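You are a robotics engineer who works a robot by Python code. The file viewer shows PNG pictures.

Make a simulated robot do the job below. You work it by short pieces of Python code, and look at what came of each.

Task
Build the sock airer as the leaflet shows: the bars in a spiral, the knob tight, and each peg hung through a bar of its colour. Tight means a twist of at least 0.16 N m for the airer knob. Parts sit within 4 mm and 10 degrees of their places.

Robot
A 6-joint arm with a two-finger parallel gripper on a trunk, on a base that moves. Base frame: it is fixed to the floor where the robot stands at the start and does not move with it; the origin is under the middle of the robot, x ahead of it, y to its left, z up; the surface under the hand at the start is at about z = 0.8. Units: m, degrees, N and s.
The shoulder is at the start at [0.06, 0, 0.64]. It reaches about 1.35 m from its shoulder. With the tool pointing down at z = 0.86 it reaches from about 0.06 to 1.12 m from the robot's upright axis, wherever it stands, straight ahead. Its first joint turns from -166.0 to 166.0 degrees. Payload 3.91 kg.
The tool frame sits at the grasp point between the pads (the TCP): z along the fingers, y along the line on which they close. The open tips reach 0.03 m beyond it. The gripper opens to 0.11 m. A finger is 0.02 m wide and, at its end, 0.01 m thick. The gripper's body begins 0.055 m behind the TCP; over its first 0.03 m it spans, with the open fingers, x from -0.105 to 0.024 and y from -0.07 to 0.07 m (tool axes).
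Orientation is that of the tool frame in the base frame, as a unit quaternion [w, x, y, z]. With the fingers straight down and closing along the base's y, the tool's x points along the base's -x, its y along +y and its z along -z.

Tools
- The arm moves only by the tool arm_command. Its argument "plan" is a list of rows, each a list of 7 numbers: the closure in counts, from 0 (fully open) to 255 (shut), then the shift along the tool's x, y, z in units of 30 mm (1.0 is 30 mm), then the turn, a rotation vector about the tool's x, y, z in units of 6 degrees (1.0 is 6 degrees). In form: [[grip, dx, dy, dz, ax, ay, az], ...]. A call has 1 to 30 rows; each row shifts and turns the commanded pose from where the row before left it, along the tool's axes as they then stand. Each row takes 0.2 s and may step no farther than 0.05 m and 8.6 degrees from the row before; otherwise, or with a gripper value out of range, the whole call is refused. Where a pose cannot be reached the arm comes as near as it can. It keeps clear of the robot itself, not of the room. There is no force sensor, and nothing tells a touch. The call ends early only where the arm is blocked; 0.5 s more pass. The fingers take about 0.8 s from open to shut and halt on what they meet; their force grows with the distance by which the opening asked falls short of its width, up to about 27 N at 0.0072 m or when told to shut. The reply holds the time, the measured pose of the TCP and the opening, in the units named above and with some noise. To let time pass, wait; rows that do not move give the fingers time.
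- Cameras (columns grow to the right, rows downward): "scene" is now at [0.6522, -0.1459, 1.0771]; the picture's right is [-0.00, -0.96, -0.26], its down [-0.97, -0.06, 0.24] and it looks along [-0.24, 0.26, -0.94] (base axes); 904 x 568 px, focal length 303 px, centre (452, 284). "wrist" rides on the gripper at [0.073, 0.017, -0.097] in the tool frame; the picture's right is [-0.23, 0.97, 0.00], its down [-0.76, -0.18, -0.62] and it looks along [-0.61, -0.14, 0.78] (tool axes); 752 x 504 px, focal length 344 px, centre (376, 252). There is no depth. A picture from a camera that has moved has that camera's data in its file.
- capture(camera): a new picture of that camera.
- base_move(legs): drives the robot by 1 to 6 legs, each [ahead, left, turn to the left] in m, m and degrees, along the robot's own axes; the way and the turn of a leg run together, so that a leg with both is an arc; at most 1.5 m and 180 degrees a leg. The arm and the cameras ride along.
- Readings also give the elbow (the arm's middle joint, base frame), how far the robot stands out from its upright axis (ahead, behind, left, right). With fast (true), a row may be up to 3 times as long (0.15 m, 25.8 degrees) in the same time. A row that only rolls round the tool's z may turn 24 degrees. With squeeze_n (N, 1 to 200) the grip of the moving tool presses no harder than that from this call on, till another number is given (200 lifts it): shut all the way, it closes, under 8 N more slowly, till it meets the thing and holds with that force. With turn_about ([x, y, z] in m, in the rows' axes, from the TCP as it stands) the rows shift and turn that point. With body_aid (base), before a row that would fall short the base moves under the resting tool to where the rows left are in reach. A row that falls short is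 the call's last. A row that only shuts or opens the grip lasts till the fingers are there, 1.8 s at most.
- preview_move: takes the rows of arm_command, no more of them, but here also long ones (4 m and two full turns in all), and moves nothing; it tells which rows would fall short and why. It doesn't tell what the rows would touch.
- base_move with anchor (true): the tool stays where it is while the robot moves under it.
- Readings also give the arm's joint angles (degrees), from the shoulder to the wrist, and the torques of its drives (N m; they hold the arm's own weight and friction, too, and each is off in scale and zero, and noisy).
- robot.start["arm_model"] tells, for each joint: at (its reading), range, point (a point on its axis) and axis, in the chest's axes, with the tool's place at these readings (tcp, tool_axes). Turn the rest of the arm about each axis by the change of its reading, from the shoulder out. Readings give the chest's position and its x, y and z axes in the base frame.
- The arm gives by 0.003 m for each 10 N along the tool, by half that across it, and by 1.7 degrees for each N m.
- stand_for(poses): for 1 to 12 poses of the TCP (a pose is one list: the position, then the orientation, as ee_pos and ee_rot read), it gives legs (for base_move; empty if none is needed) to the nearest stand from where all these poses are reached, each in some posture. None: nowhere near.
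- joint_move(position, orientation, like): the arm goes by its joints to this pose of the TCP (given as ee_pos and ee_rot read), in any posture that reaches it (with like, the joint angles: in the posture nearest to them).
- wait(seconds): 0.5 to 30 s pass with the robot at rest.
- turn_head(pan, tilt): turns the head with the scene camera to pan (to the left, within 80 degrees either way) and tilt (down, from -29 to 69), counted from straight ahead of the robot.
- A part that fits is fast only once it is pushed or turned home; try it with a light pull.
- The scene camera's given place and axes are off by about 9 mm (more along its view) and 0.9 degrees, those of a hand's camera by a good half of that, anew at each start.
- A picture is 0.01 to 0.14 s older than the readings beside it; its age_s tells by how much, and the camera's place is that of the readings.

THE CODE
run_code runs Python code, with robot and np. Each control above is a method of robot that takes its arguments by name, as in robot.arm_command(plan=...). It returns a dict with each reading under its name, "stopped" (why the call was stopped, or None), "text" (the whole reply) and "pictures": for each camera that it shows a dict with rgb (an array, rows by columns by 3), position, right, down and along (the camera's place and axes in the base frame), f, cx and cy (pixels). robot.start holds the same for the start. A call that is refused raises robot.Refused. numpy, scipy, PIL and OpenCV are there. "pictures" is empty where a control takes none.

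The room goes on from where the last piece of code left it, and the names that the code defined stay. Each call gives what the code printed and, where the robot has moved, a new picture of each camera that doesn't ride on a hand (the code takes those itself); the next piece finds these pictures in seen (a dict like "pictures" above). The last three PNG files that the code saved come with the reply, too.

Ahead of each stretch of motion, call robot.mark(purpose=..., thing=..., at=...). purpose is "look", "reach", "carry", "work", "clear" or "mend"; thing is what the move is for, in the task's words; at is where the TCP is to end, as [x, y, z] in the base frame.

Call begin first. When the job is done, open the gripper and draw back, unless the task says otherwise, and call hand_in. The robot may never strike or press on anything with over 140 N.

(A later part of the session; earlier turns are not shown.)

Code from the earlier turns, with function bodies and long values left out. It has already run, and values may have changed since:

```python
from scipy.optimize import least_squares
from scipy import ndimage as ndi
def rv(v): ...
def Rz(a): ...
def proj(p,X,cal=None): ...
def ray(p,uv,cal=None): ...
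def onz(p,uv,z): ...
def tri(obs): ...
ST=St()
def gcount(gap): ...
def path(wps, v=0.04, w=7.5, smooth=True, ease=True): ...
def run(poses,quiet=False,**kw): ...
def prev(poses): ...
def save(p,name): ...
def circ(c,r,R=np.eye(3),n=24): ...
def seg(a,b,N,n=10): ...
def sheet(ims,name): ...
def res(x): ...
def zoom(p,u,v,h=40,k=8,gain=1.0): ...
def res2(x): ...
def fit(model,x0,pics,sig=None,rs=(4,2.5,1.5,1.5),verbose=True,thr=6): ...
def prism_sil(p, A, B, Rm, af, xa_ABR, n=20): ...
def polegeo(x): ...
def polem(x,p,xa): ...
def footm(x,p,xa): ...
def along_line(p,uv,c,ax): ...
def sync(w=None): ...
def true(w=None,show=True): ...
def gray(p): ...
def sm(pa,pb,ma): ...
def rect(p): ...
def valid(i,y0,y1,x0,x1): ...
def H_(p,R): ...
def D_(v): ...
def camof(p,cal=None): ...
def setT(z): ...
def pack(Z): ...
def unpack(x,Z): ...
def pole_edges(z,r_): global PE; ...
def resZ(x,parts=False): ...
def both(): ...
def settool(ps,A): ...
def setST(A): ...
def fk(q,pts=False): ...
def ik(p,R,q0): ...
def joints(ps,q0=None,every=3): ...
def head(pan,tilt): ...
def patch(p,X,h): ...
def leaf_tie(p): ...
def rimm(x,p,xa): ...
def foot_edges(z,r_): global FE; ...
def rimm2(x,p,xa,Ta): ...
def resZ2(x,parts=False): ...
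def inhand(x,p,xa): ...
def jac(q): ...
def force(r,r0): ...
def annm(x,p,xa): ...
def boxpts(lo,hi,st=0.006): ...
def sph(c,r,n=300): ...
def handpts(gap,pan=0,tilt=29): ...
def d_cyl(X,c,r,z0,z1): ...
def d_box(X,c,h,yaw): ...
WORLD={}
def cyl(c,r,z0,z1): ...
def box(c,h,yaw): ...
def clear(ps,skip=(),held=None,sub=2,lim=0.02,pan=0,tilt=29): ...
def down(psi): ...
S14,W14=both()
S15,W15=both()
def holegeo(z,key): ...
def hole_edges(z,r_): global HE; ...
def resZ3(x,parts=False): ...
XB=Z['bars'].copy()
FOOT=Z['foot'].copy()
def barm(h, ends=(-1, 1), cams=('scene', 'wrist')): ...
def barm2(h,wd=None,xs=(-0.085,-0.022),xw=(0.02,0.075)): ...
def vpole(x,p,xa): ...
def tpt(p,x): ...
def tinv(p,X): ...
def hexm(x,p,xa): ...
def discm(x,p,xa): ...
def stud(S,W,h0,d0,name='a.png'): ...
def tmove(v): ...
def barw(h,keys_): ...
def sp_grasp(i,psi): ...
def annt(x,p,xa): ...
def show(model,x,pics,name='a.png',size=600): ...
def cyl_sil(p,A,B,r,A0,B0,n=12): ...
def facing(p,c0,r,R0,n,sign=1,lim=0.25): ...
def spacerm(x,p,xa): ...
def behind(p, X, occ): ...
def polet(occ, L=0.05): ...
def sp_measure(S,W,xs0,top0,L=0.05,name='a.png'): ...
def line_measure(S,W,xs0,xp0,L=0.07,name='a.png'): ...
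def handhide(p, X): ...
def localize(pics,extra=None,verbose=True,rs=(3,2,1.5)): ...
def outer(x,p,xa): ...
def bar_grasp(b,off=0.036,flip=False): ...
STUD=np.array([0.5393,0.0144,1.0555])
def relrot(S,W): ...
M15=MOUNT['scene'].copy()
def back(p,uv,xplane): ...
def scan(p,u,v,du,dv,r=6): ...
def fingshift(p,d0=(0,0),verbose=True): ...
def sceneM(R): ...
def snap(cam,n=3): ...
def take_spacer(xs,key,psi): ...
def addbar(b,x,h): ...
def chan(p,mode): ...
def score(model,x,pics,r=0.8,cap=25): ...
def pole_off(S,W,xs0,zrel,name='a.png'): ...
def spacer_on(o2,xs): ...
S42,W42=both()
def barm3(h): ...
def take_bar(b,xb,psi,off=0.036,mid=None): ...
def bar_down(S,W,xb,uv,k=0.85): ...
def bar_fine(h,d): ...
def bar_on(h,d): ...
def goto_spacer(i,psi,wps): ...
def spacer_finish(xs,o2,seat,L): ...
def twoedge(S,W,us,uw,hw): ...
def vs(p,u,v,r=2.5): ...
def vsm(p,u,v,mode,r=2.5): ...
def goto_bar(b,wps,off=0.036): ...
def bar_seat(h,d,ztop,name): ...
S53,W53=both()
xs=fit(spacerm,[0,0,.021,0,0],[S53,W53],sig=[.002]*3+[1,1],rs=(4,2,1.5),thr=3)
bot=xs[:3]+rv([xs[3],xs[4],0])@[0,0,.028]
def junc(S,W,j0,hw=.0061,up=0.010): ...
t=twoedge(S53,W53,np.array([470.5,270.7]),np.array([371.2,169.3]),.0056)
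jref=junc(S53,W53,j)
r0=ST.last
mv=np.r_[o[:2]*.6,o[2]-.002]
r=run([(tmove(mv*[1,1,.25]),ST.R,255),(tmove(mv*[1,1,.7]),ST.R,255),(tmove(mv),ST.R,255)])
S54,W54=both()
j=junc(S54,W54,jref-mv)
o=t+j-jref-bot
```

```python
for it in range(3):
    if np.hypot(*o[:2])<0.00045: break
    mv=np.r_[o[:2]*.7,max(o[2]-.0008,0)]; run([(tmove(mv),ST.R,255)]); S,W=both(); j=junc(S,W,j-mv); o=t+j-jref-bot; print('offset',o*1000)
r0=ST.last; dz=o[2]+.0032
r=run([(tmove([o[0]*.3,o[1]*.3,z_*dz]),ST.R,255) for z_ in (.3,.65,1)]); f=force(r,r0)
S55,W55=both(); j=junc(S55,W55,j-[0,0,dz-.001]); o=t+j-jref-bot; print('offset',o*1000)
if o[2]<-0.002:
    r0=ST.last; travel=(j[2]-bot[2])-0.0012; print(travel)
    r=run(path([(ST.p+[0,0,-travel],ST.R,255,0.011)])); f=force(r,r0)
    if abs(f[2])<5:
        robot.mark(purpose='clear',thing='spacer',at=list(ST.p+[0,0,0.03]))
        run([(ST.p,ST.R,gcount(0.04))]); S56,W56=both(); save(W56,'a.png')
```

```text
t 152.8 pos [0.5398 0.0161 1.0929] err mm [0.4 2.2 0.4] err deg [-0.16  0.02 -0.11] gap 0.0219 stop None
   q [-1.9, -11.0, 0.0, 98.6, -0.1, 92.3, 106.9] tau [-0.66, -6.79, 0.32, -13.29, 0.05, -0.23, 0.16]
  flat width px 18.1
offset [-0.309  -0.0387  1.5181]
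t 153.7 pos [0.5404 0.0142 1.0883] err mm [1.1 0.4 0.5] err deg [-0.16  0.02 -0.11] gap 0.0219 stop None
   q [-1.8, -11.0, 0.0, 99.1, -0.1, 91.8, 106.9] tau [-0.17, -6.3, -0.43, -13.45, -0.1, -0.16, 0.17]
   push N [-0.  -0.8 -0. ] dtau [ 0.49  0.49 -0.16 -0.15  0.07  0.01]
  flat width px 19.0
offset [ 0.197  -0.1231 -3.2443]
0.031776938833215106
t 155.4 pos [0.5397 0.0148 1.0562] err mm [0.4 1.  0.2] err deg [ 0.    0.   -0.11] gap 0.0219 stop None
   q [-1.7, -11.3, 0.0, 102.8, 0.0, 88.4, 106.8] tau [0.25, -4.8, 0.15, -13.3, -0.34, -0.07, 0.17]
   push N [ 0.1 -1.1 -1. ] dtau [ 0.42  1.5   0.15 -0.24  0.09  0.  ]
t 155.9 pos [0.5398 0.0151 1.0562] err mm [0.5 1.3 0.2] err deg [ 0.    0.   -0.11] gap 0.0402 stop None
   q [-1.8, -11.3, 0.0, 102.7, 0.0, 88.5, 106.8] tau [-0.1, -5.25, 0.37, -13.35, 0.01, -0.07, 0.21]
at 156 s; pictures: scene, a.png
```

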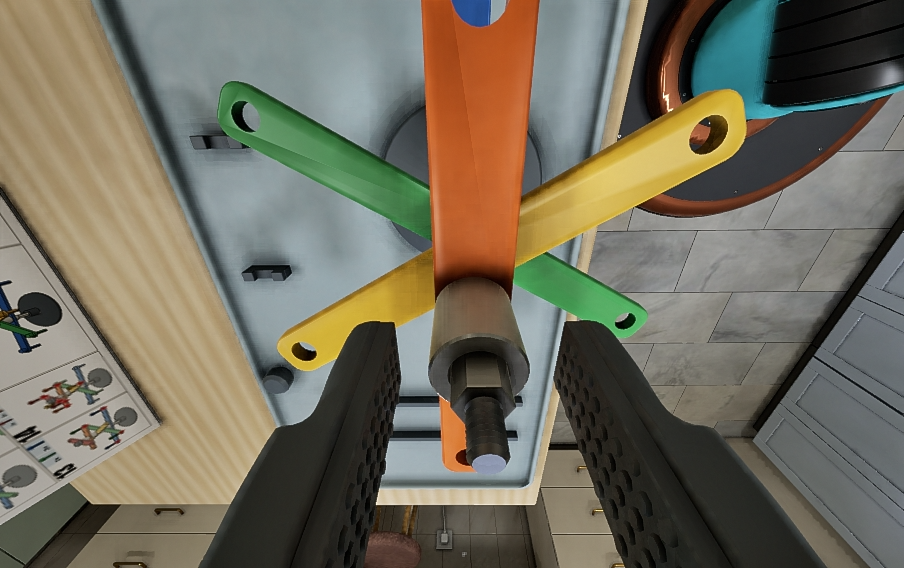

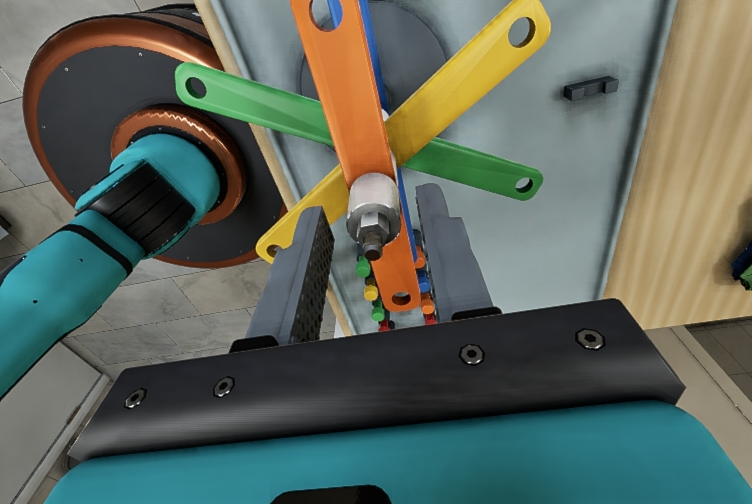

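```python
d=fit(discm,[0,0,0.0008,.00305],[S56,W56],sig=[.002]*3+[.0001],rs=(5,3,1.5),thr=3)
x=fit(spacerm,[0,0,.021,0,0],[S56,W56],sig=[.002]*3+[1,1],rs=(4,2,1.5),thr=3); print('stud above spacer',x[2]-d[2], tpt(S56,d[:3]))
WORLD['stack']=cyl(FOOT,.012,.89,1.036)
ST.p=ST.p+[0.0004,0.001,0.0002]; ST.R=rv([-.05,0,-.1])@ST.R
xb=goto_bar('r',[(tmove([.02,0,-.02]),ST.R,ST.g,0.02),(tmove([.12,-.005,-.02]),ST.R,ST.g),(np.array([.58,.255,.96]),down(75),ST.g)])
```

```text
x [0.0, 0.00012, 0.00019, 0.00299] 
  sd [6e-05, 3e-05, 4e-05, 2e-05] 
  n,mad [(24, 0.19), (24, 0.52)]
  x [-0.00077, 0.00054, 0.02048, -0.01783, 1.19841] 
  sd [6e-05, 4e-05, 7e-05, 0.12685, 0.14359] 
  n,mad [(57, 0.23), (52, 0.24)]
stud above spacer 0.020286957585057254 [0.5399 0.0151 1.056 ]
clear 13 rows {('fing', 'pole'): (0.0125, 0), ('fing', 'stack'): (0.0077, 0), ('fing', 'barr'): (0.0194, 12)}
min [-28. -11.   0.  97.  -0.  69. 107.] max [ -2.   2.   0. 109.   0.  90. 133.] end [-28.   2.   0. 109.  -0.  69. 133.] maxstep [4. 2. 0. 2. 0. 4. 4.]
t 159.7 pos [0.5839 0.2817 0.8754] err mm [-0.4 -0.1  0.7] err deg [ 0.    0.   -0.04] gap 0.0385 stop None
   q [-28.3, 1.7, 0.0, 108.9, 0.1, 69.3, 133.3] tau [0.75, -14.84, -0.11, -12.96, -0.2, 0.04, 0.23]
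  x [0.03583, -7e-05, 0.04863, 0.01306, -0.00027, 0.0384] 
  sd [3e-05, 2e-05, 4e-05, 0.23937, 0.09051, 0.02506] 
  n,mad [(100, 0.1), (100, 0.13)]
at 160 s; pictures: scene, b.png
```

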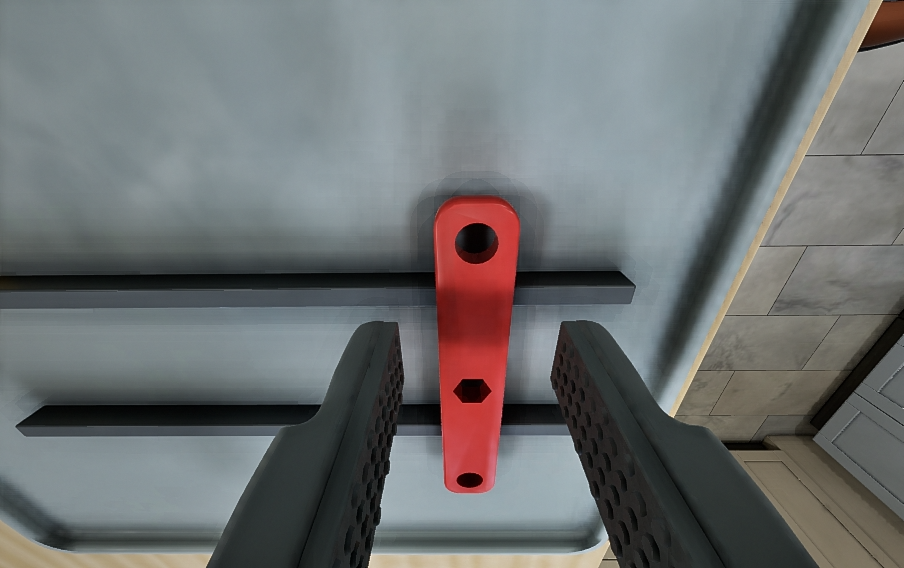

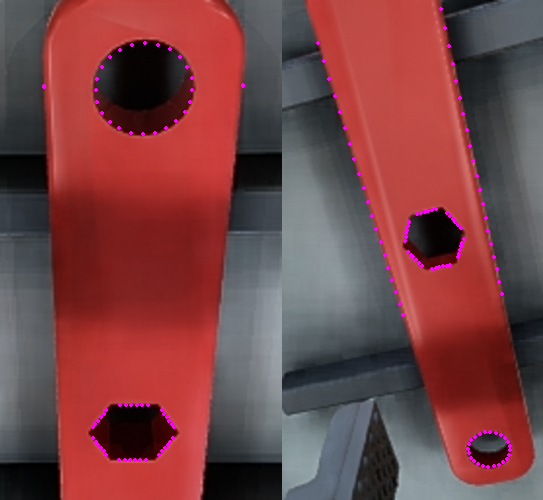

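```python
robot.mark(purpose='carry',thing='red bar',at=list(STUD-down(135)@np.array([0.036,0,0.012])))
S57,W57,xb=take_bar('r',xb,135.2)
```

```text
t 161.5 pos [0.5839 0.2819 0.8494] err mm [-0.3  0.2 -0. ] err deg [ 0.09  0.07 -0.04] gap 0.023 stop None
   q [-28.2, 2.4, 0.0, 110.8, 0.1, 66.6, 133.3] tau [-0.63, -15.24, -0.19, -12.58, 0.15, -0.1, 0.09]
clear 17 rows {('fing', 'tray'): (0.0167, 0), ('held', 'tray'): (0.0153, 0), ('held', 'pole'): (0.004, 16)}
min [-28.  -8.   0.  92.  -0.  67.  43.] max [  1.   2.   0. 111.   0.  94. 133.] end [ 1. -8.  0. 97.  0. 92. 43.] maxstep [3. 2. 0. 3. 0. 4. 9.]
t 165.8 pos [ 0.5656 -0.0125  1.093 ] err mm [ 0.8 -1.5  1.1] err deg [-0.04 -0.11 -0.38] gap 0.023 stop None
   q [1.4, -8.6, 0.0, 96.5, 0.0, 91.8, 43.7] tau [-0.95, -7.2, 0.0, -12.5, 0.09, -0.24, 0.15]
loc mm [-0.24 -0.63 -0.25] deg [ 0.02 -0.02 -0.  ] sd [0.6  0.63 0.6 ] mad px 0.19 [('s', 'rim', 18), ('w', 'rim', 11)]
  x [0.03683, -1e-05, 0.02296, 0.01403, -0.34827, -0.38524] 
  sd [3e-05, 3e-05, 4e-05, 0.18592, 0.08271, 0.05384] 
  n,mad [(43, 0.38), (84, 0.23)]
stud - hole [ 1.1054  0.9351 14.7061] bar yaw 135.21140802066802 predicted px [353.3587 125.9699]
at 166 s; pictures: scene, b.png, a.png
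```

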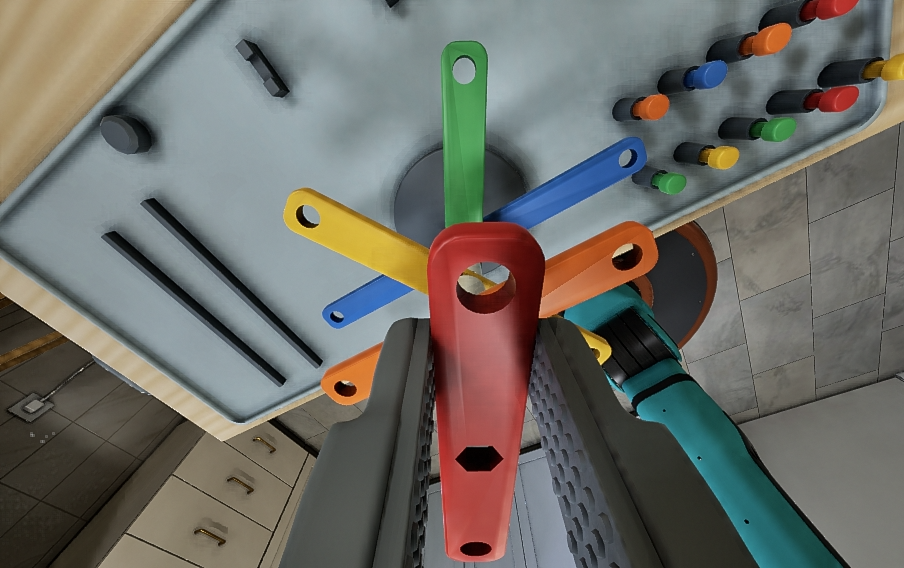

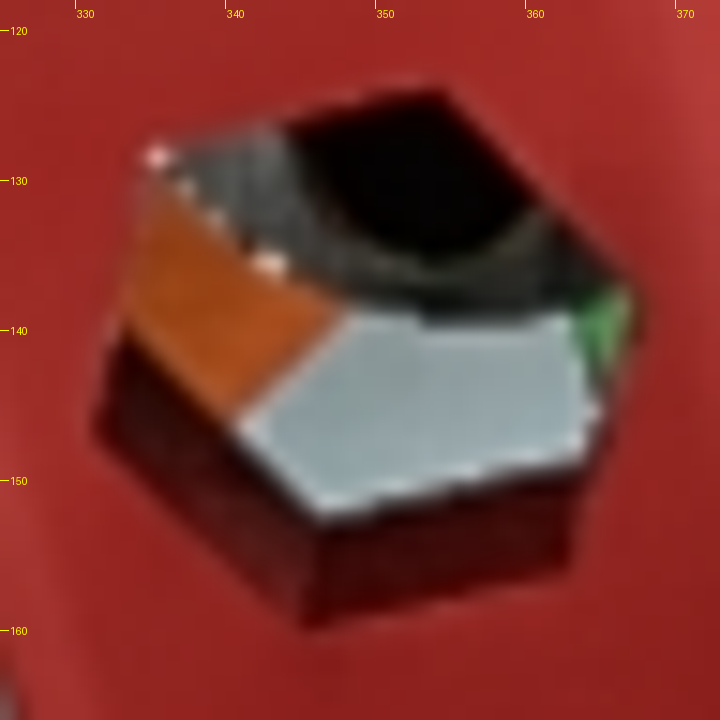

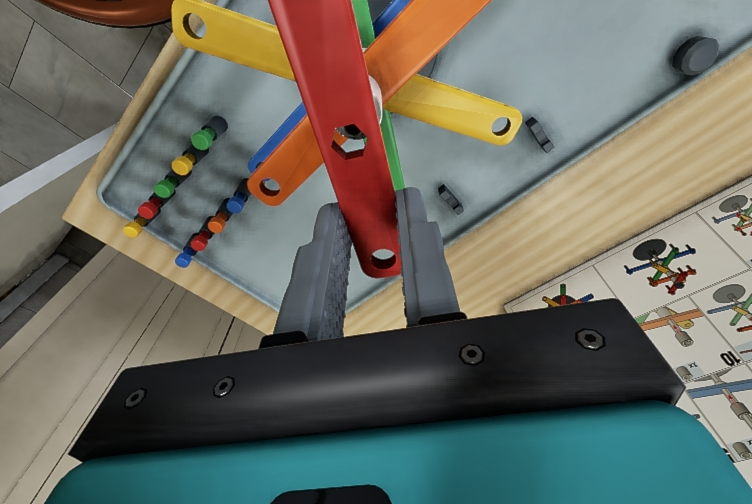

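```python
settool([S57,W57],H_((S57['ee']+ST.p)/2,S57['eR']))
h,d=bar_down(S57,W57,xb,(353.4,127.8),k=0.6)
if np.hypot(*(d-h)[:2])<0.0015:
    ok,h,d=bar_seat(h,d,1.0432,'red bar'); print(ok)
    S58,W58=both(); save(W58,'c.png')
```

```text
seen [ 0.6355  0.87   13.9232]
t 166.9 pos [ 0.565  -0.0107  1.0777] err mm [ 0.1 -0.4  0.4] err deg [-0.15 -0.06 -0.38] gap 0.023 stop None
   q [1.2, -8.8, 0.0, 98.3, 0.0, 90.2, 43.9] tau [-0.68, -7.81, 0.5, -13.11, 0.06, -0.33, 0.2]
   push N [ 0.3 -0.3  1.2] dtau [ 0.27 -0.61 -0.61 -0.03 -0.09  0.05]
  x [0.03731, -0.00015, 0.02203, 0.0031] 
  sd [6e-05, 3e-05, 5e-05, 3e-05] 
  n,mad [(24, 0.1), (12, 0.24)]
hole [ 0.0368 -0.0001  0.0231] stud-hole mm [ 0.48 -0.04 -1.03]
t 167.5 pos [ 0.5649 -0.0112  1.0756] err mm [ 0.3 -1.1 -0.3] err deg [-0.15 -0.06 -0.38] gap 0.023 stop None
   q [1.2, -8.9, 0.0, 98.5, 0.0, 90.1, 43.9] tau [0.34, -7.73, 0.81, -13.5, 0.18, -0.31, 0.24]
  x [0.03711, 0.00011, 0.02085, 0.00307] 
  sd [7e-05, 3e-05, 4e-05, 2e-05] 
  n,mad [(24, 0.1), (10, 0.15)]
hole [ 0.0368 -0.0001  0.0231] stud-hole mm [ 0.31  0.22 -2.21]
t 167.9 pos [ 0.5648 -0.0112  1.0755] err mm [ 0.2 -1.5  0.1] err deg [-0.04 -0.11 -0.38] gap 0.023 stop None
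   q [1.2, -8.9, 0.0, 98.5, 0.0, 90.1, 43.9] tau [-1.19, -6.44, 0.25, -14.04, 0.04, -0.34, 0.24]
  x [0.03715, 0.00016, 0.02083, 0.00308] 
  sd [7e-05, 3e-05, 5e-05, 2e-05] 
  n,mad [(24, 0.1), (12, 0.32)]
hole [ 0.0368 -0.0001  0.0231] stud-hole mm [ 0.35  0.26 -2.23]
t 168.4 pos [ 0.5645 -0.0103  1.0744] err mm [-0.  -0.9 -0.5] err deg [-0.04 -0.11 -0.38] gap 0.023 stop None
   q [1.2, -8.9, 0.0, 98.6, 0.0, 90.0, 43.9] tau [-0.28, -7.97, -0.25, -13.55, 0.14, -0.1, 0.17]
  x [0.03714, -0.00028, 0.01983, 0.00308] 
  sd [6e-05, 3e-05, 4e-05, 2e-05] 
  n,mad [(24, 0.06), (12, 0.2)]
hole [ 0.0368 -0.0001  0.0231] stud-hole mm [ 0.33 -0.15 -3.24]
t 169.1 pos [ 0.5645 -0.0098  1.074 ] err mm [ 0.2 -0.5  2.8] err deg [ 0.11 -0.04 -0.38] gap 0.023 stop None
   q [1.2, -8.9, 0.0, 98.7, 0.1, 89.9, 43.9] tau [-1.54, -6.24, -0.38, -10.71, 0.41, 0.23, 0.09]
   push N [-1.5  1.7 -4.8] dtau [-1.26  1.73  2.84  0.27  0.33 -0.08]
  x [0.03654, -3e-05, 0.0151, 0.00327] 
  sd [6e-05, 7e-05, 7e-05, 5e-05] 
  n,mad [(3, 0.12), (20, 0.26)]
hole [ 0.0368 -0.0001  0.0231] stud-hole mm [-0.25  0.09 -7.96]
on True
travel 0.003336510581812442
t 169.7 pos [ 0.5645 -0.0111  1.0733] err mm [ 0.2 -1.8  5.5] err deg [ 0.11 -0.04 -0.38] gap 0.023 stop None
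   q [1.1, -8.8, 0.0, 98.8, 0.1, 89.9, 43.9] tau [-2.74, -4.41, -0.16, -9.52, 1.25, 0.31, 0.19]
   push N [-0.   3.6 -2.6] dtau [-1.2   1.83  1.19  0.84  0.08  0.1 ]
t 170.7 pos [ 0.5653 -0.01    1.0686] err mm [ 1.  -0.7  0.8] err deg [ 0.26  0.02 -0.38] gap 0.04 stop None
   q [1.1, -8.9, 0.0, 99.3, 0.1, 89.5, 43.9] tau [0.28, -7.26, 0.07, -14.31, 0.08, -0.24, 0.03]
True
at 171 s; pictures: scene, a.png, c.png
```

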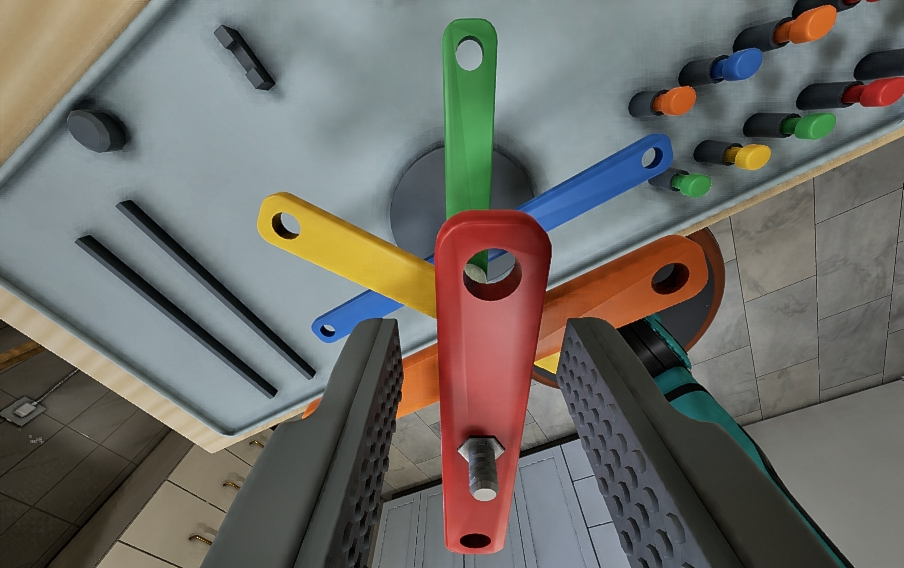

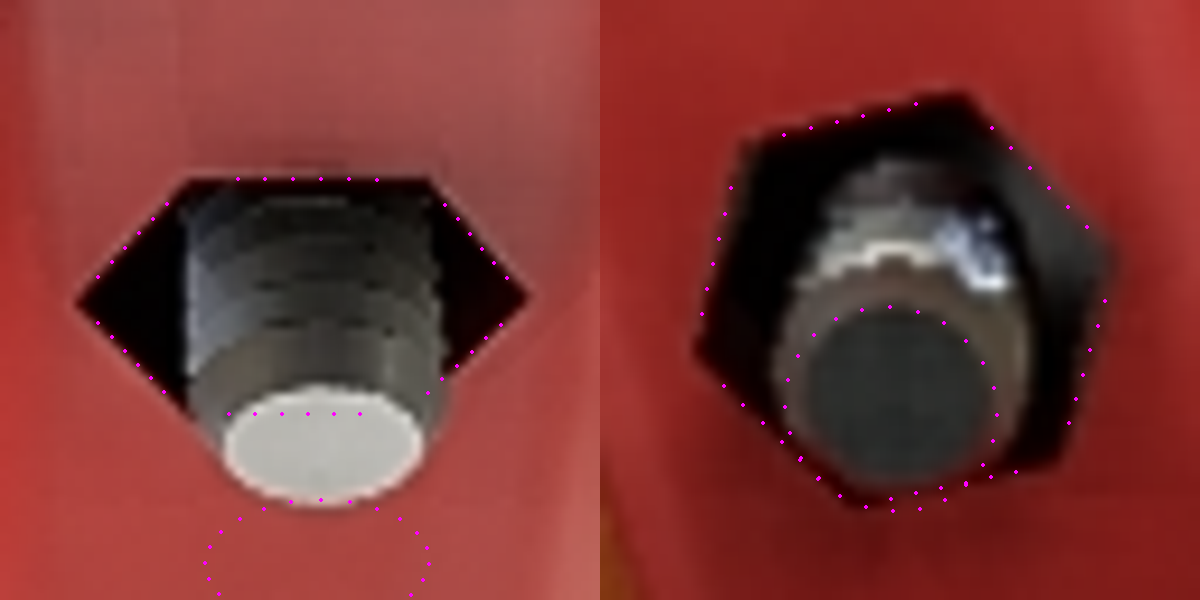

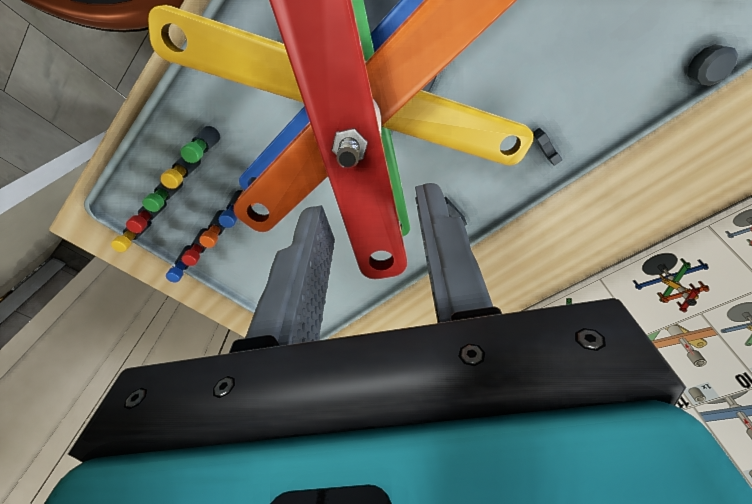

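```python
hr=XB[5+4*4]
def redm(x,p,xa):
    A=p['tool']@H_(x[:3],rv(x[3:6])); R=A[:3,:3]; c=A[:3,3]; out=[]
    for e in (1,-1):
        if p['cam']=='scene' or e<0: out.append((*circ(c+e*R[:,0]*hr,0.0058,R,n=24),1,'sat'))
    for sg in (1,-1):
        o=c+R[:,1]*sg*0.0121+R[:,2]*0.0015; out.append((*seg(o-R[:,0]*.055,o+R[:,0]*.04,R[:,1]*sg,24),0,'sat'))
    return out
xr_=fit(redm,[.0365,-.001,.0255,0,0,0],[S58,W58],sig=[.003]*3+[.5,2,2],rs=(8,4,2,1.5))
d=fit(discm,np.r_[tinv(S58,tri([(S58,np.array([484.7,494.3])),(W58,np.array([347.6,159]))])[0]),.00305],[S58,W58],sig=[.002]*3+[.0001],rs=(3,2,1.5),thr=3)
print('stud above bar',xr_[2]-d[2],'stud world',tpt(S58,d[:3]))
show(lambda x,p,xa:redm(xr_,p,xr_)+discm(d,p,d),d,[S58,W58],size=700)
sheet([zoom(S42,220,146,h=90,k=4,gain=2),zoom(W42,*np.clip(proj(W42,[.816,.178,.82]),60,690),h=60,k=6,gain=2)],'b.png')
sheet([zoom(S14,176,127,h=60,k=6,gain=2),zoom(W15,684,173,h=50,k=7,gain=2)],'c.png')
```

```text
x [0.03419, -0.00079, 0.02479, 0.15163, 0.30747, 0.22655] 
  sd [3e-05, 2e-05, 4e-05, 0.27333, 0.03406, 0.0283] 
  n,mad [(80, 0.17), (65, 0.49)]
  x [0.03489, -0.00069, 0.0123, 0.00295] 
  sd [5e-05, 5e-05, 3e-05, 3e-05] 
  n,mad [(24, 0.23), (24, 0.2)]
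stud above bar 0.01249714367689356 stud world [0.5402 0.0143 1.0564]
at 171 s; pictures: a.png, b.png, c.png
```

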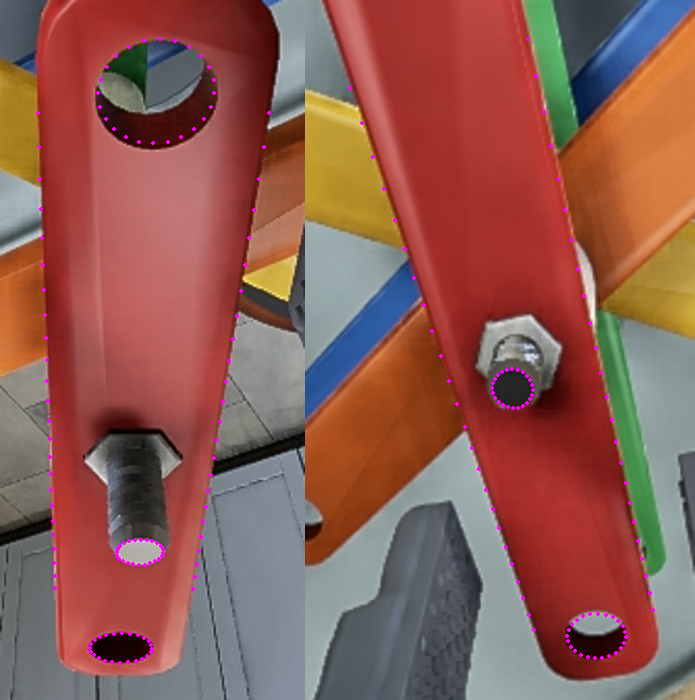

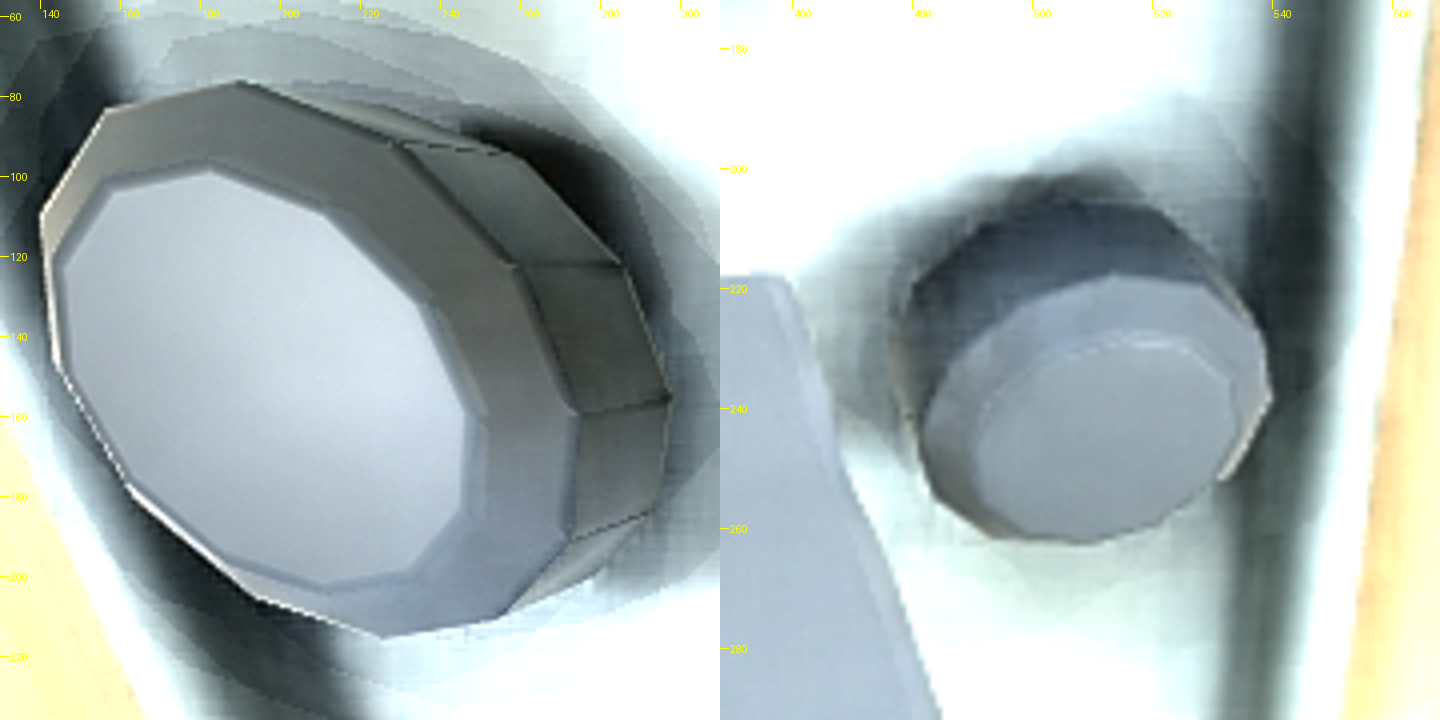

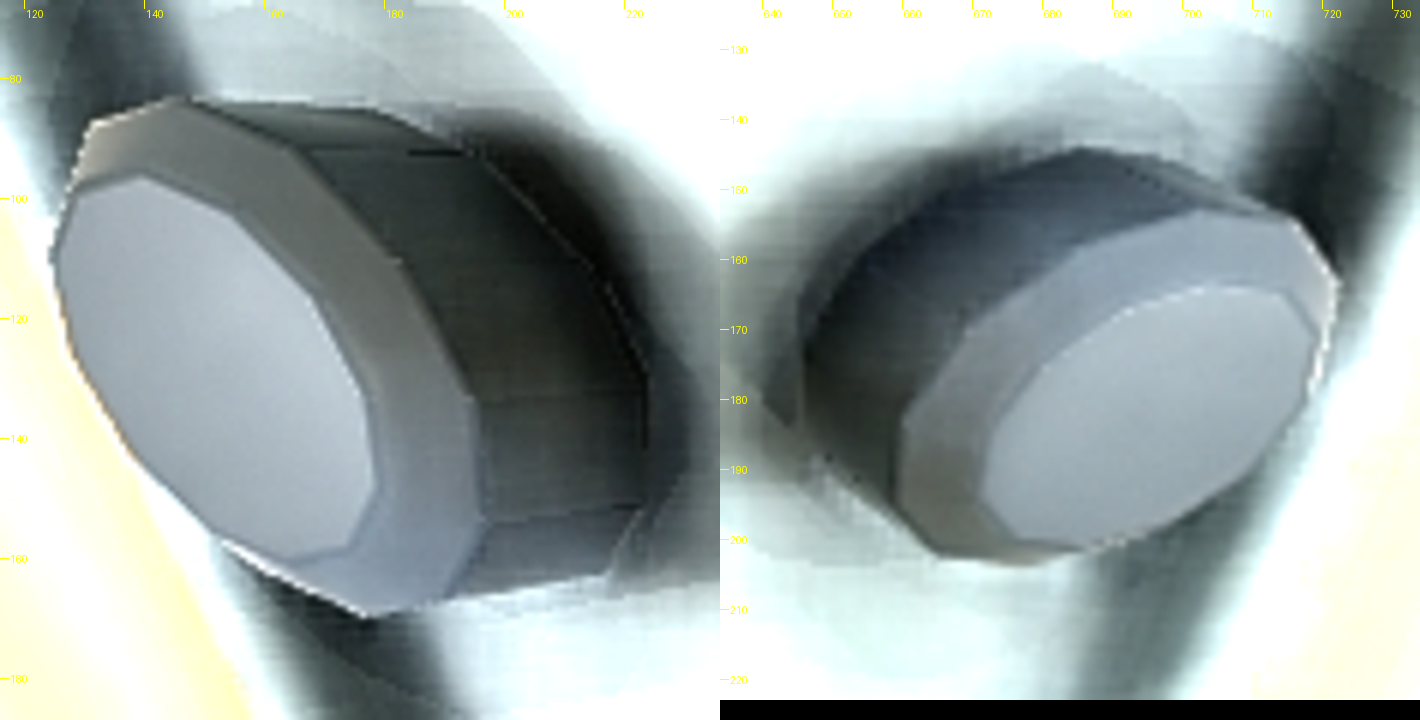

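```python
def poly(c,af,R,n=12,m=3):
    t=np.repeat(np.arange(n)*2*np.pi/n,m); s=np.tile(np.linspace(-.55,.55,m),n)
    N=np.stack([np.cos(t),np.sin(t),0*t],1)@R.T; T=np.stack([-np.sin(t),np.cos(t),0*t],1)@R.T
    return np.asarray(c)+af/2*N+T*(s*af/2*np.tan(np.pi/n))[:,None],T,N
localize([S42,W42],verbose=False)
sh=np.array([(140,110),(156.5,83),(190,76.3),(228,92),(259,122.5),(274,159.5),(273,190),(255,210),(225.5,215.5),(194,205),(162,178),(143,145)])
for z_ in (.820,.822,.824):
    X=onz(S42,sh,z_); c_=X.mean(0); v=X-c_; print(z_,c_,np.hypot(v[:,0],v[:,1]).mean(),(np.degrees(np.arctan2(v[:,1],v[:,0]))%30).round(0))
def knobw(x,p,xa):
    R=Rz(x[2]); out=[]
    out.append((*poly([x[0],x[1],x[3]],x[4],R),0,'mean')); out.append((*poly([x[0],x[1],x[5]],x[6],R),0,'mean'))
    X,T,N=poly([x[0],x[1],x[7]],x[4],R); X0,_,N0=poly([xa[0],xa[1],xa[7]],xa[4],Rz(xa[2])); k=((camof(p)[0]-X0)*N0).sum(1)>0.02
    out.append((X[k],T[k],N[k],0,'mean')); return out
X=onz(S42,sh,.822); c_=X.mean(0); v=X-c_; a0=np.median(np.degrees(np.arctan2(v[:,1],v[:,0]))%30)+15
xk=fit(knobw,[c_[0],c_[1],a0,.822,2*np.hypot(v[:,0],v[:,1]).mean()*.966,.8255,.025,.8065],[S42,W42,S14,W15],sig=[.002,.002,5,.003,.002,.003,.002,.002],rs=(4,2.5,1.5,1.5),thr=1.5)
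show(knobw,xk,[S42,W42,S14],size=550)
```

```text
0.82 [0.8185 0.1747 0.82  ] 0.01690603574207032 [ 9.  9.  9.  9.  9.  9. 10. 10.  9. 10.  7.  9.]
0.822 [0.817  0.1749 0.822 ] 0.016515187747079878 [ 9.  9.  9.  9.  9.  9. 10. 10.  9. 10.  7.  9.]
0.824 [0.8155 0.1752 0.824 ] 0.01612433975208941 [ 9.  9.  9.  9.  9.  9. 10. 10.  9. 10.  7.  9.]
  x [0.81465, 0.17541, 24.81162, 0.82522, 0.03092, 0.82861, 0.02403, 0.80747] 
  sd [5e-05, 2e-05, 0.47953, 6e-05, 5e-05, 7e-05, 4e-05, 0.00013] 
  n,mad [(69, 0.26), (75, 0.48), (52, 0.77), (64, 0.63)]
at 171 s; pictures: a.png
```

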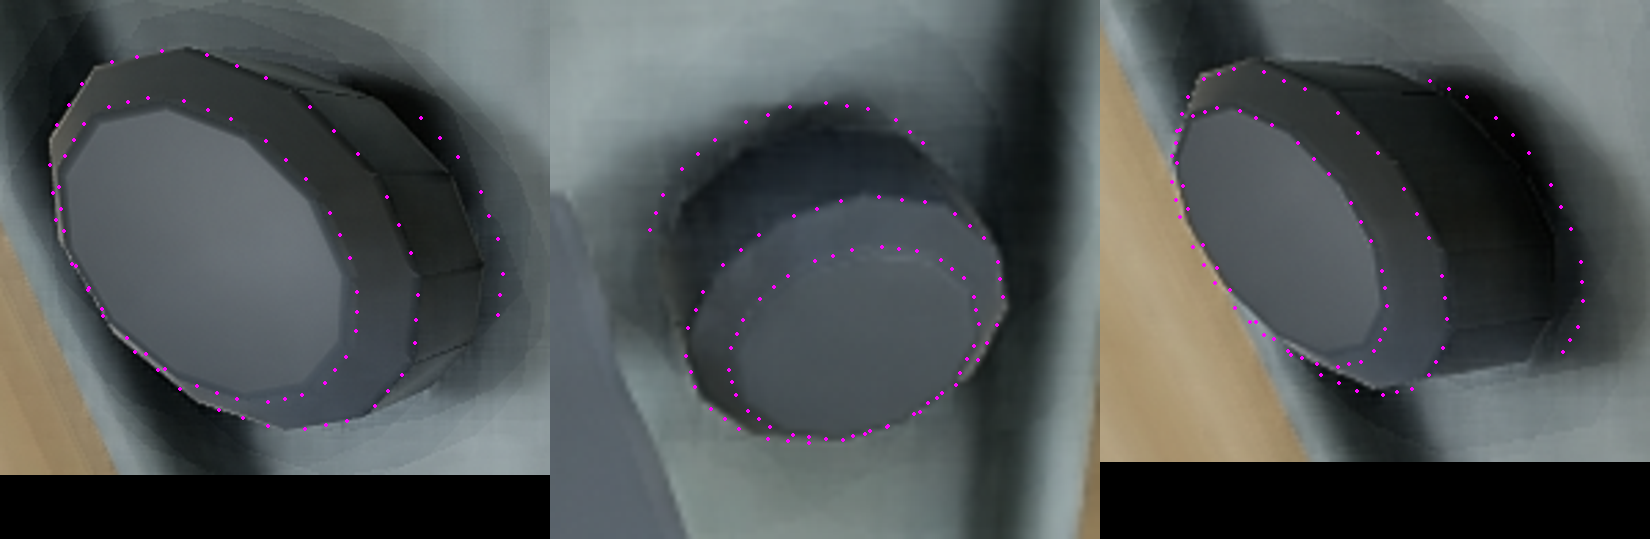

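```python
WORLD['barr']=box([FOOT[0],FOOT[1],1.0395],[.071,.012,.004],135)
WORLD['knob']=cyl(xk,.016,.8,.8286)
ST.p=ST.p+[0.0004,-0.0008,0.0003]; ST.R=rv([.05,-.05,-.38])@ST.R
Rk=down(174.3); gk=np.array([xk[0],xk[1],0.8125+0.030])
ps=path([(tmove([0,0,-.022]),ST.R,ST.g,0.02),(tmove([-.01,.06,-.035]),down(141),gcount(.046)),(gk+[-.06,-.04,.14],down(168),gcount(.048)),(gk+[0,0,.06],Rk,gcount(.048)),(gk+[0,0,.028],Rk,gcount(.046),0.018)])
clear(ps); joints(ps)
robot.mark(purpose='reach',thing='airer knob',at=list(gk))
r=run(ps); S59,W59=both()
def knobt(x,p,xa):
    def geo(x): A=p['tool']@H_(x[:3],rv([x[3],x[4],0])@Rz(x[5])); return A[:3,3],A[:3,:3]
    c,R=geo(x); c0,R0=geo(xa); out=[(*poly(c,x[6],R),0,'mean')]
    X,T,N=poly(c+R[:,2]*.0035,.0309,R); X0,_,N0=poly(c0+R0[:,2]*.0035,.0309,R0); k=np.abs(N0@p['tool'][:3,1])<.8
    out.append((X[k],T[k],N[k],0,'mean')); return out
xkt=fit(knobt,[0,0,.042,0,0,0,.0235],[S59,W59],sig=[.003]*3+[.3,.3,3,.001],rs=(6,4,2,1.5),thr=1.5); show(knobt,xkt,[S59,W59])
```

```text
clear 14 rows {('fing', 'barr'): (0.007, 0), ('fing', 'knob'): (0.0139, 13)}
min [-13.  -9.   0.  85.  -0.  74.  19.] max [ 1. 19.  0. 99.  0. 93. 44.] end [-13.  19.   0.  87.  -0.  74.  19.] maxstep [2. 3. 0. 4. 0. 2. 4.]
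t 174.6 pos [0.813  0.1778 0.8696] err mm [-1.7  2.4 -0.9] err deg [-0.11  0.01  0.2 ] gap 0.046 stop None
   q [-13.4, 18.4, 0.0, 87.9, -0.3, 73.6, 19.0] tau [0.06, -26.8, 0.87, -13.24, -0.15, -0.14, 0.17]
  x [-0.00194, -0.00121, 0.04157, 4.28539, -3.55174, -0.42746, 0.02497] 
  sd [5e-05, 4e-05, 7e-05, 0.34447, 0.26936, 1.12041, 7e-05] 
  n,mad [(41, 0.26), (30, 0.37)]
at 175 s; pictures: scene, a.png
```

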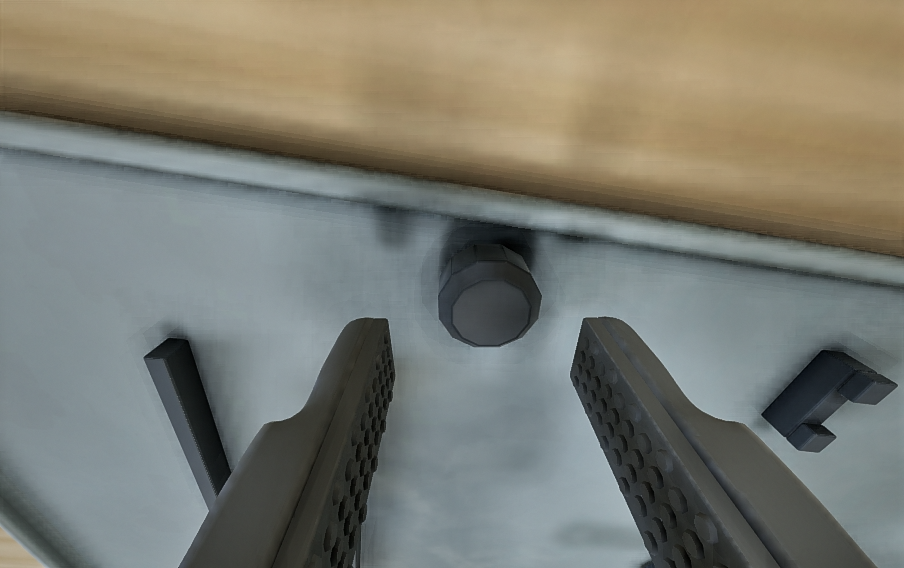

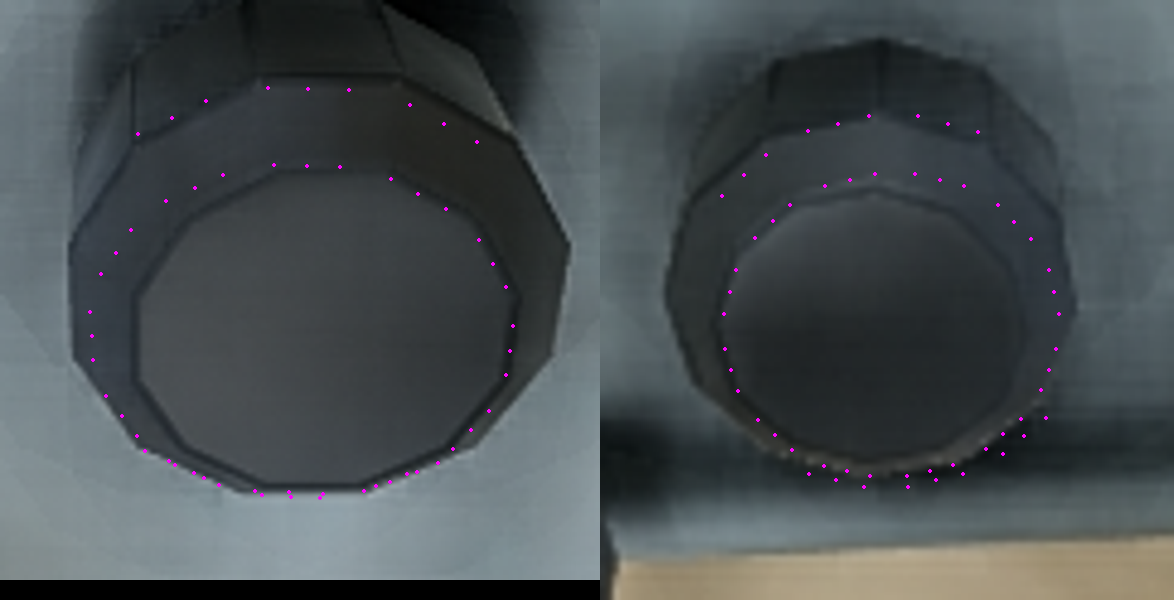

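```python
def valley(p,X,T,r=1.2):
    a=proj(p,X); t=proj(p,X+1e-4*T)-a; t/=np.linalg.norm(t,axis=1,keepdims=True); n=np.stack([t[:,1],-t[:,0]],1); im=chan(p,'mean')
    g=lambda s:ndi.map_coordinates(im,[a[:,1]+n[:,1]*s-.5,a[:,0]+n[:,0]*s-.5],order=1,mode='nearest')
    return (g(-r)+g(r))/2-g(0),np.abs(g(r*.6)-g(-r*.6))
from scipy.optimize import minimize
def knobscore(x,pics):
    sc=0
    for p in pics:
        L=knobt(x,p,np.r_[x[:3],0,0,0,x[6]])
        for X,T,N,_,_ in L:
            v,e=valley(p,X,T); sc+=np.sqrt(np.clip(np.maximum(v*1.5,e*.6),0,14)).sum()
    return sc
def knobfit(S,W,x0,span=.003):
    C=[]
    for dx in np.arange(-span,span+1e-6,.0005):
        for dy in np.arange(-span,span+1e-6,.0005):
            for dz in (-.001,0,.001):
                x=np.array(x0,float); x[:3]+=[dx,dy,dz]; C.append((knobscore(x,[S,W]),x))
    C.sort(key=lambda c:-c[0]); out=[]; sc=np.array([.0004,.0004,.0004,1.,.0003]); I=[0,1,2,5,6]
    for _,x in C[:5]:
        def f(z): y=x.copy(); y[I]+=z*sc; return -knobscore(y,[S,W])
        s=minimize(f,np.zeros(5),method='Nelder-Mead',options=dict(initial_simplex=np.vstack([np.zeros(5),np.eye(5)]),maxfev=250)); y=x.copy(); y[I]+=s.x*sc; out.append((-s.fun,y))
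    out.sort(key=lambda c:-c[0]); print([(round(a),b[I].round(5).tolist()) for a,b in out[:3]]); return out[0][1]
xkt=knobfit(S59,W59,[-.0015,-.002,.0415,0,0,0,.0232],.002); show(knobt,xkt,[S59,W59])
fingshift(S59,(S59['M'][:2,3]-M15[:2,3])); print(S59['M'][:2,3]-M15[:2,3])
```

```text
[(370, [-0.00193, -0.00283, 0.04224, 0.33806, 0.02267]), (370, [-0.00193, -0.00283, 0.04224, 0.34833, 0.02267]), (370, [-0.00193, -0.00283, 0.04224, 0.36785, 0.02268])]
cam shift mm [0.99 1.53 0.48] n 16 mad 0.23099999999999998 psi 174
[0.001  0.0016]
at 175 s; pictures: a.png
```

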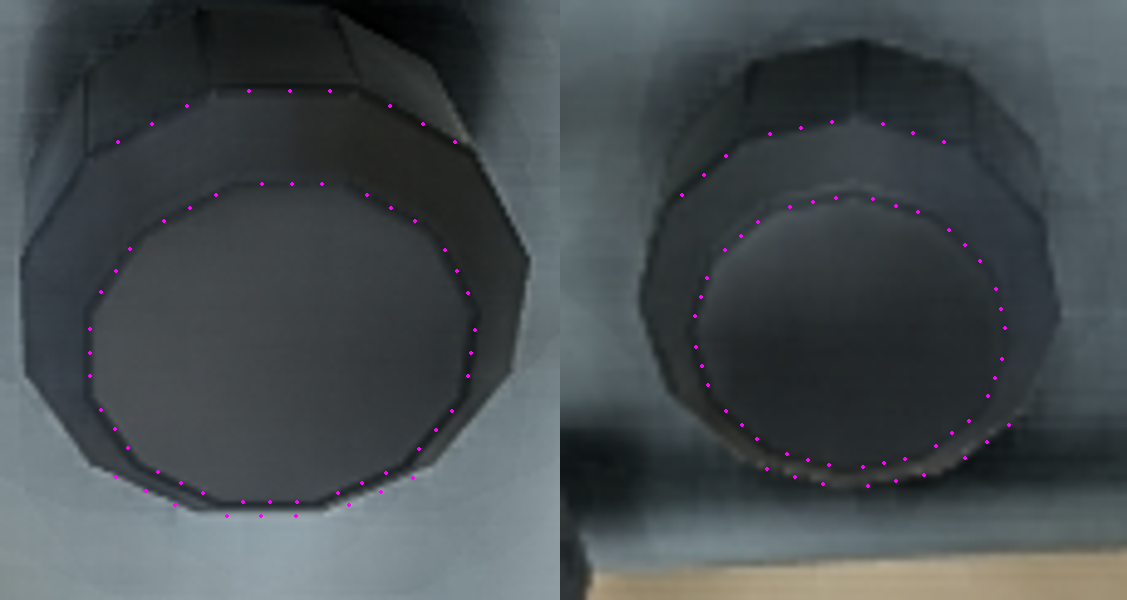

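```python
def knobt(x,p,xa):
    def geo(x): A=p['tool']@H_(x[:3],rv([x[3],x[4],0])@Rz(x[5])); return A[:3,3],A[:3,:3]
    c,R=geo(x); c0,R0=geo(xa); out=[(*poly(c,x[6],R),0,'mean')]
    X,T,N=poly(c+R[:,2]*.004,.0309,R); X0,_,N0=poly(c0+R0[:,2]*.004,.0309,R0); k=np.abs(N0@p['tool'][:3,1])<.8
    out.append((X[k],T[k],N[k],0,'mean')); return out
xkt=knobfit(S59,W59,xkt,.0005)
mv=xkt[:3]-[0,0,.0145]
r=run(path([(tmove(mv*[1,1,.5]),ST.R,ST.g,0.012),(tmove(mv),ST.R,ST.g,0.008)]))
S60,W60=both(); xkt=knobfit(S60,W60,np.r_[0,0,.0145,xkt[3:]],.0015); show(knobt,xkt,[S60,W60])
```

```text
[(369, [-0.00191, -0.00282, 0.04209, -1.3457, 0.02278]), (368, [-0.00197, -0.00283, 0.04216, 0.27995, 0.02266]), (368, [-0.00196, -0.00283, 0.04216, 0.2572, 0.02266])]
t 176.0 pos [0.8149 0.1743 0.8415] err mm [-1.4  1.9 -1.4] err deg [-0.11  0.01  0.2 ] gap 0.046 stop None
   q [-13.0, 19.1, 0.0, 89.8, -0.3, 71.0, 18.6] tau [0.33, -27.0, 0.22, -13.83, 0.05, -0.41, 0.11]
[(347, [0.00056, 0.00119, 0.01481, -1.53763, 0.02299]), (347, [0.00056, 0.00119, 0.01481, -1.50297, 0.02297]), (346, [0.00057, 0.00118, 0.01479, -1.11678, 0.02302])]
at 176 s; pictures: scene, a.png
```

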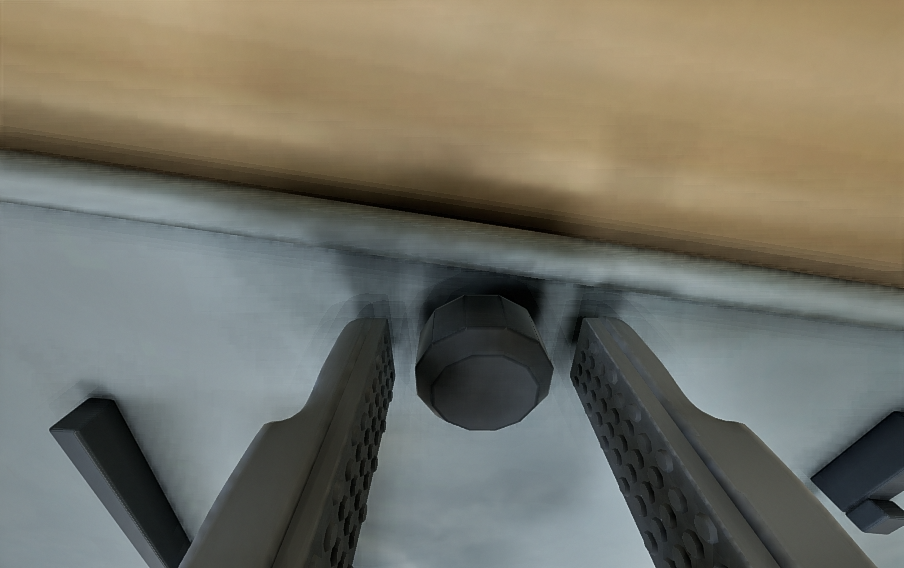

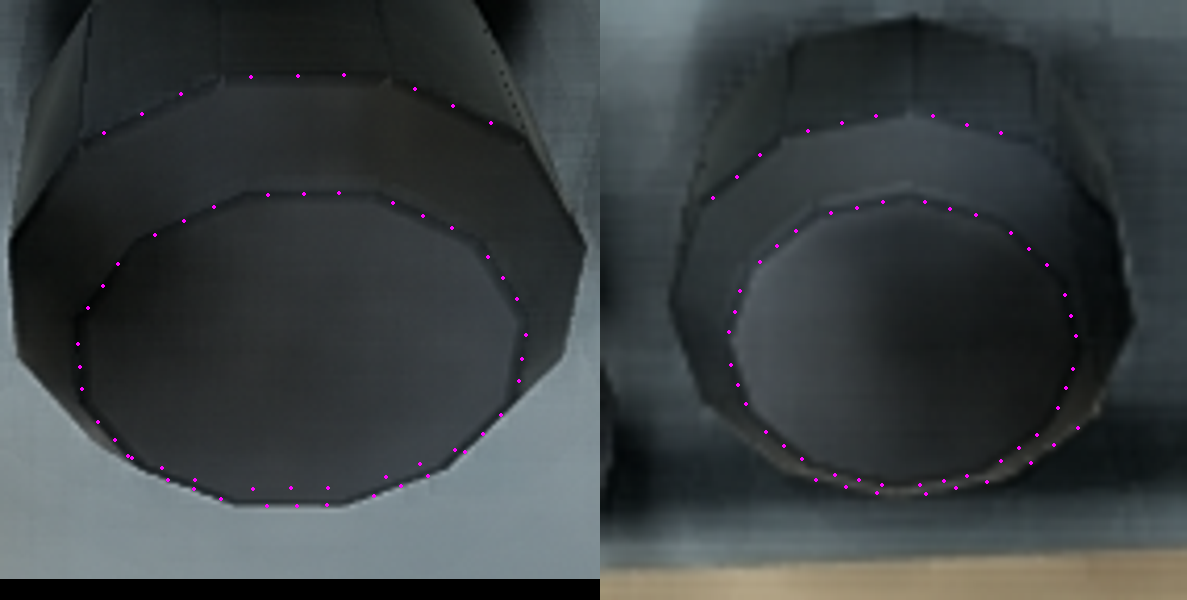

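```python
r=run([(tmove([.0005,.0005,0]),ST.R,ST.g),(tmove([.0005,.0005,0]),ST.R,255)])
WORLD.pop('knob'); STUD=np.array([0.5398,0.0145,1.0558])
tg=STUD+[0,0,0.072]; HK=(boxpts([-.016,-.016,.0148],[.016,.016,.037]),0.030)
robot.mark(purpose='carry',thing='airer knob',at=list(STUD+[0,0,0.034]))
ps=path([(ST.p+[0,0,0.03],ST.R,255,0.015),(np.r_[ST.p[:2]*.62+tg[:2]*.38,1.07],down(262),255),(np.r_[ST.p[:2]*.15+tg[:2]*.85,tg[2]+.012],down(328),255),(tg+[0,0,.008],down(345),255,0.02),(tg,down(345),255,0.008)],w=8.3)
clear(ps,held=HK); joints(ps); print(len(ps)); prev(ps[:30])
```

```text
t 176.9 pos [0.8146 0.1747 0.8413] err mm [-1.2  1.7 -1.6] err deg [-0.22  0.13  0.2 ] gap 0.031 stop None
   q [-13.1, 19.1, 0.0, 89.8, -0.3, 71.0, 18.7] tau [-1.34, -27.11, -0.21, -14.31, -0.06, -0.17, 0.09]
clear 26 rows {('fing', 'tray'): (0.0102, 0), ('held', 'tray'): (0.0032, 0)}
min [ -13.  -10.    0.   83.   -0.   71. -163.] max [-2. 19.  0. 94.  0. 97. 19.] end [  -2.  -10.    0.   94.    0.   96. -163.] maxstep [1. 2. 0. 2. 0. 2. 9.]
26
every row is in reach
at 177 s; pictures: scene
```

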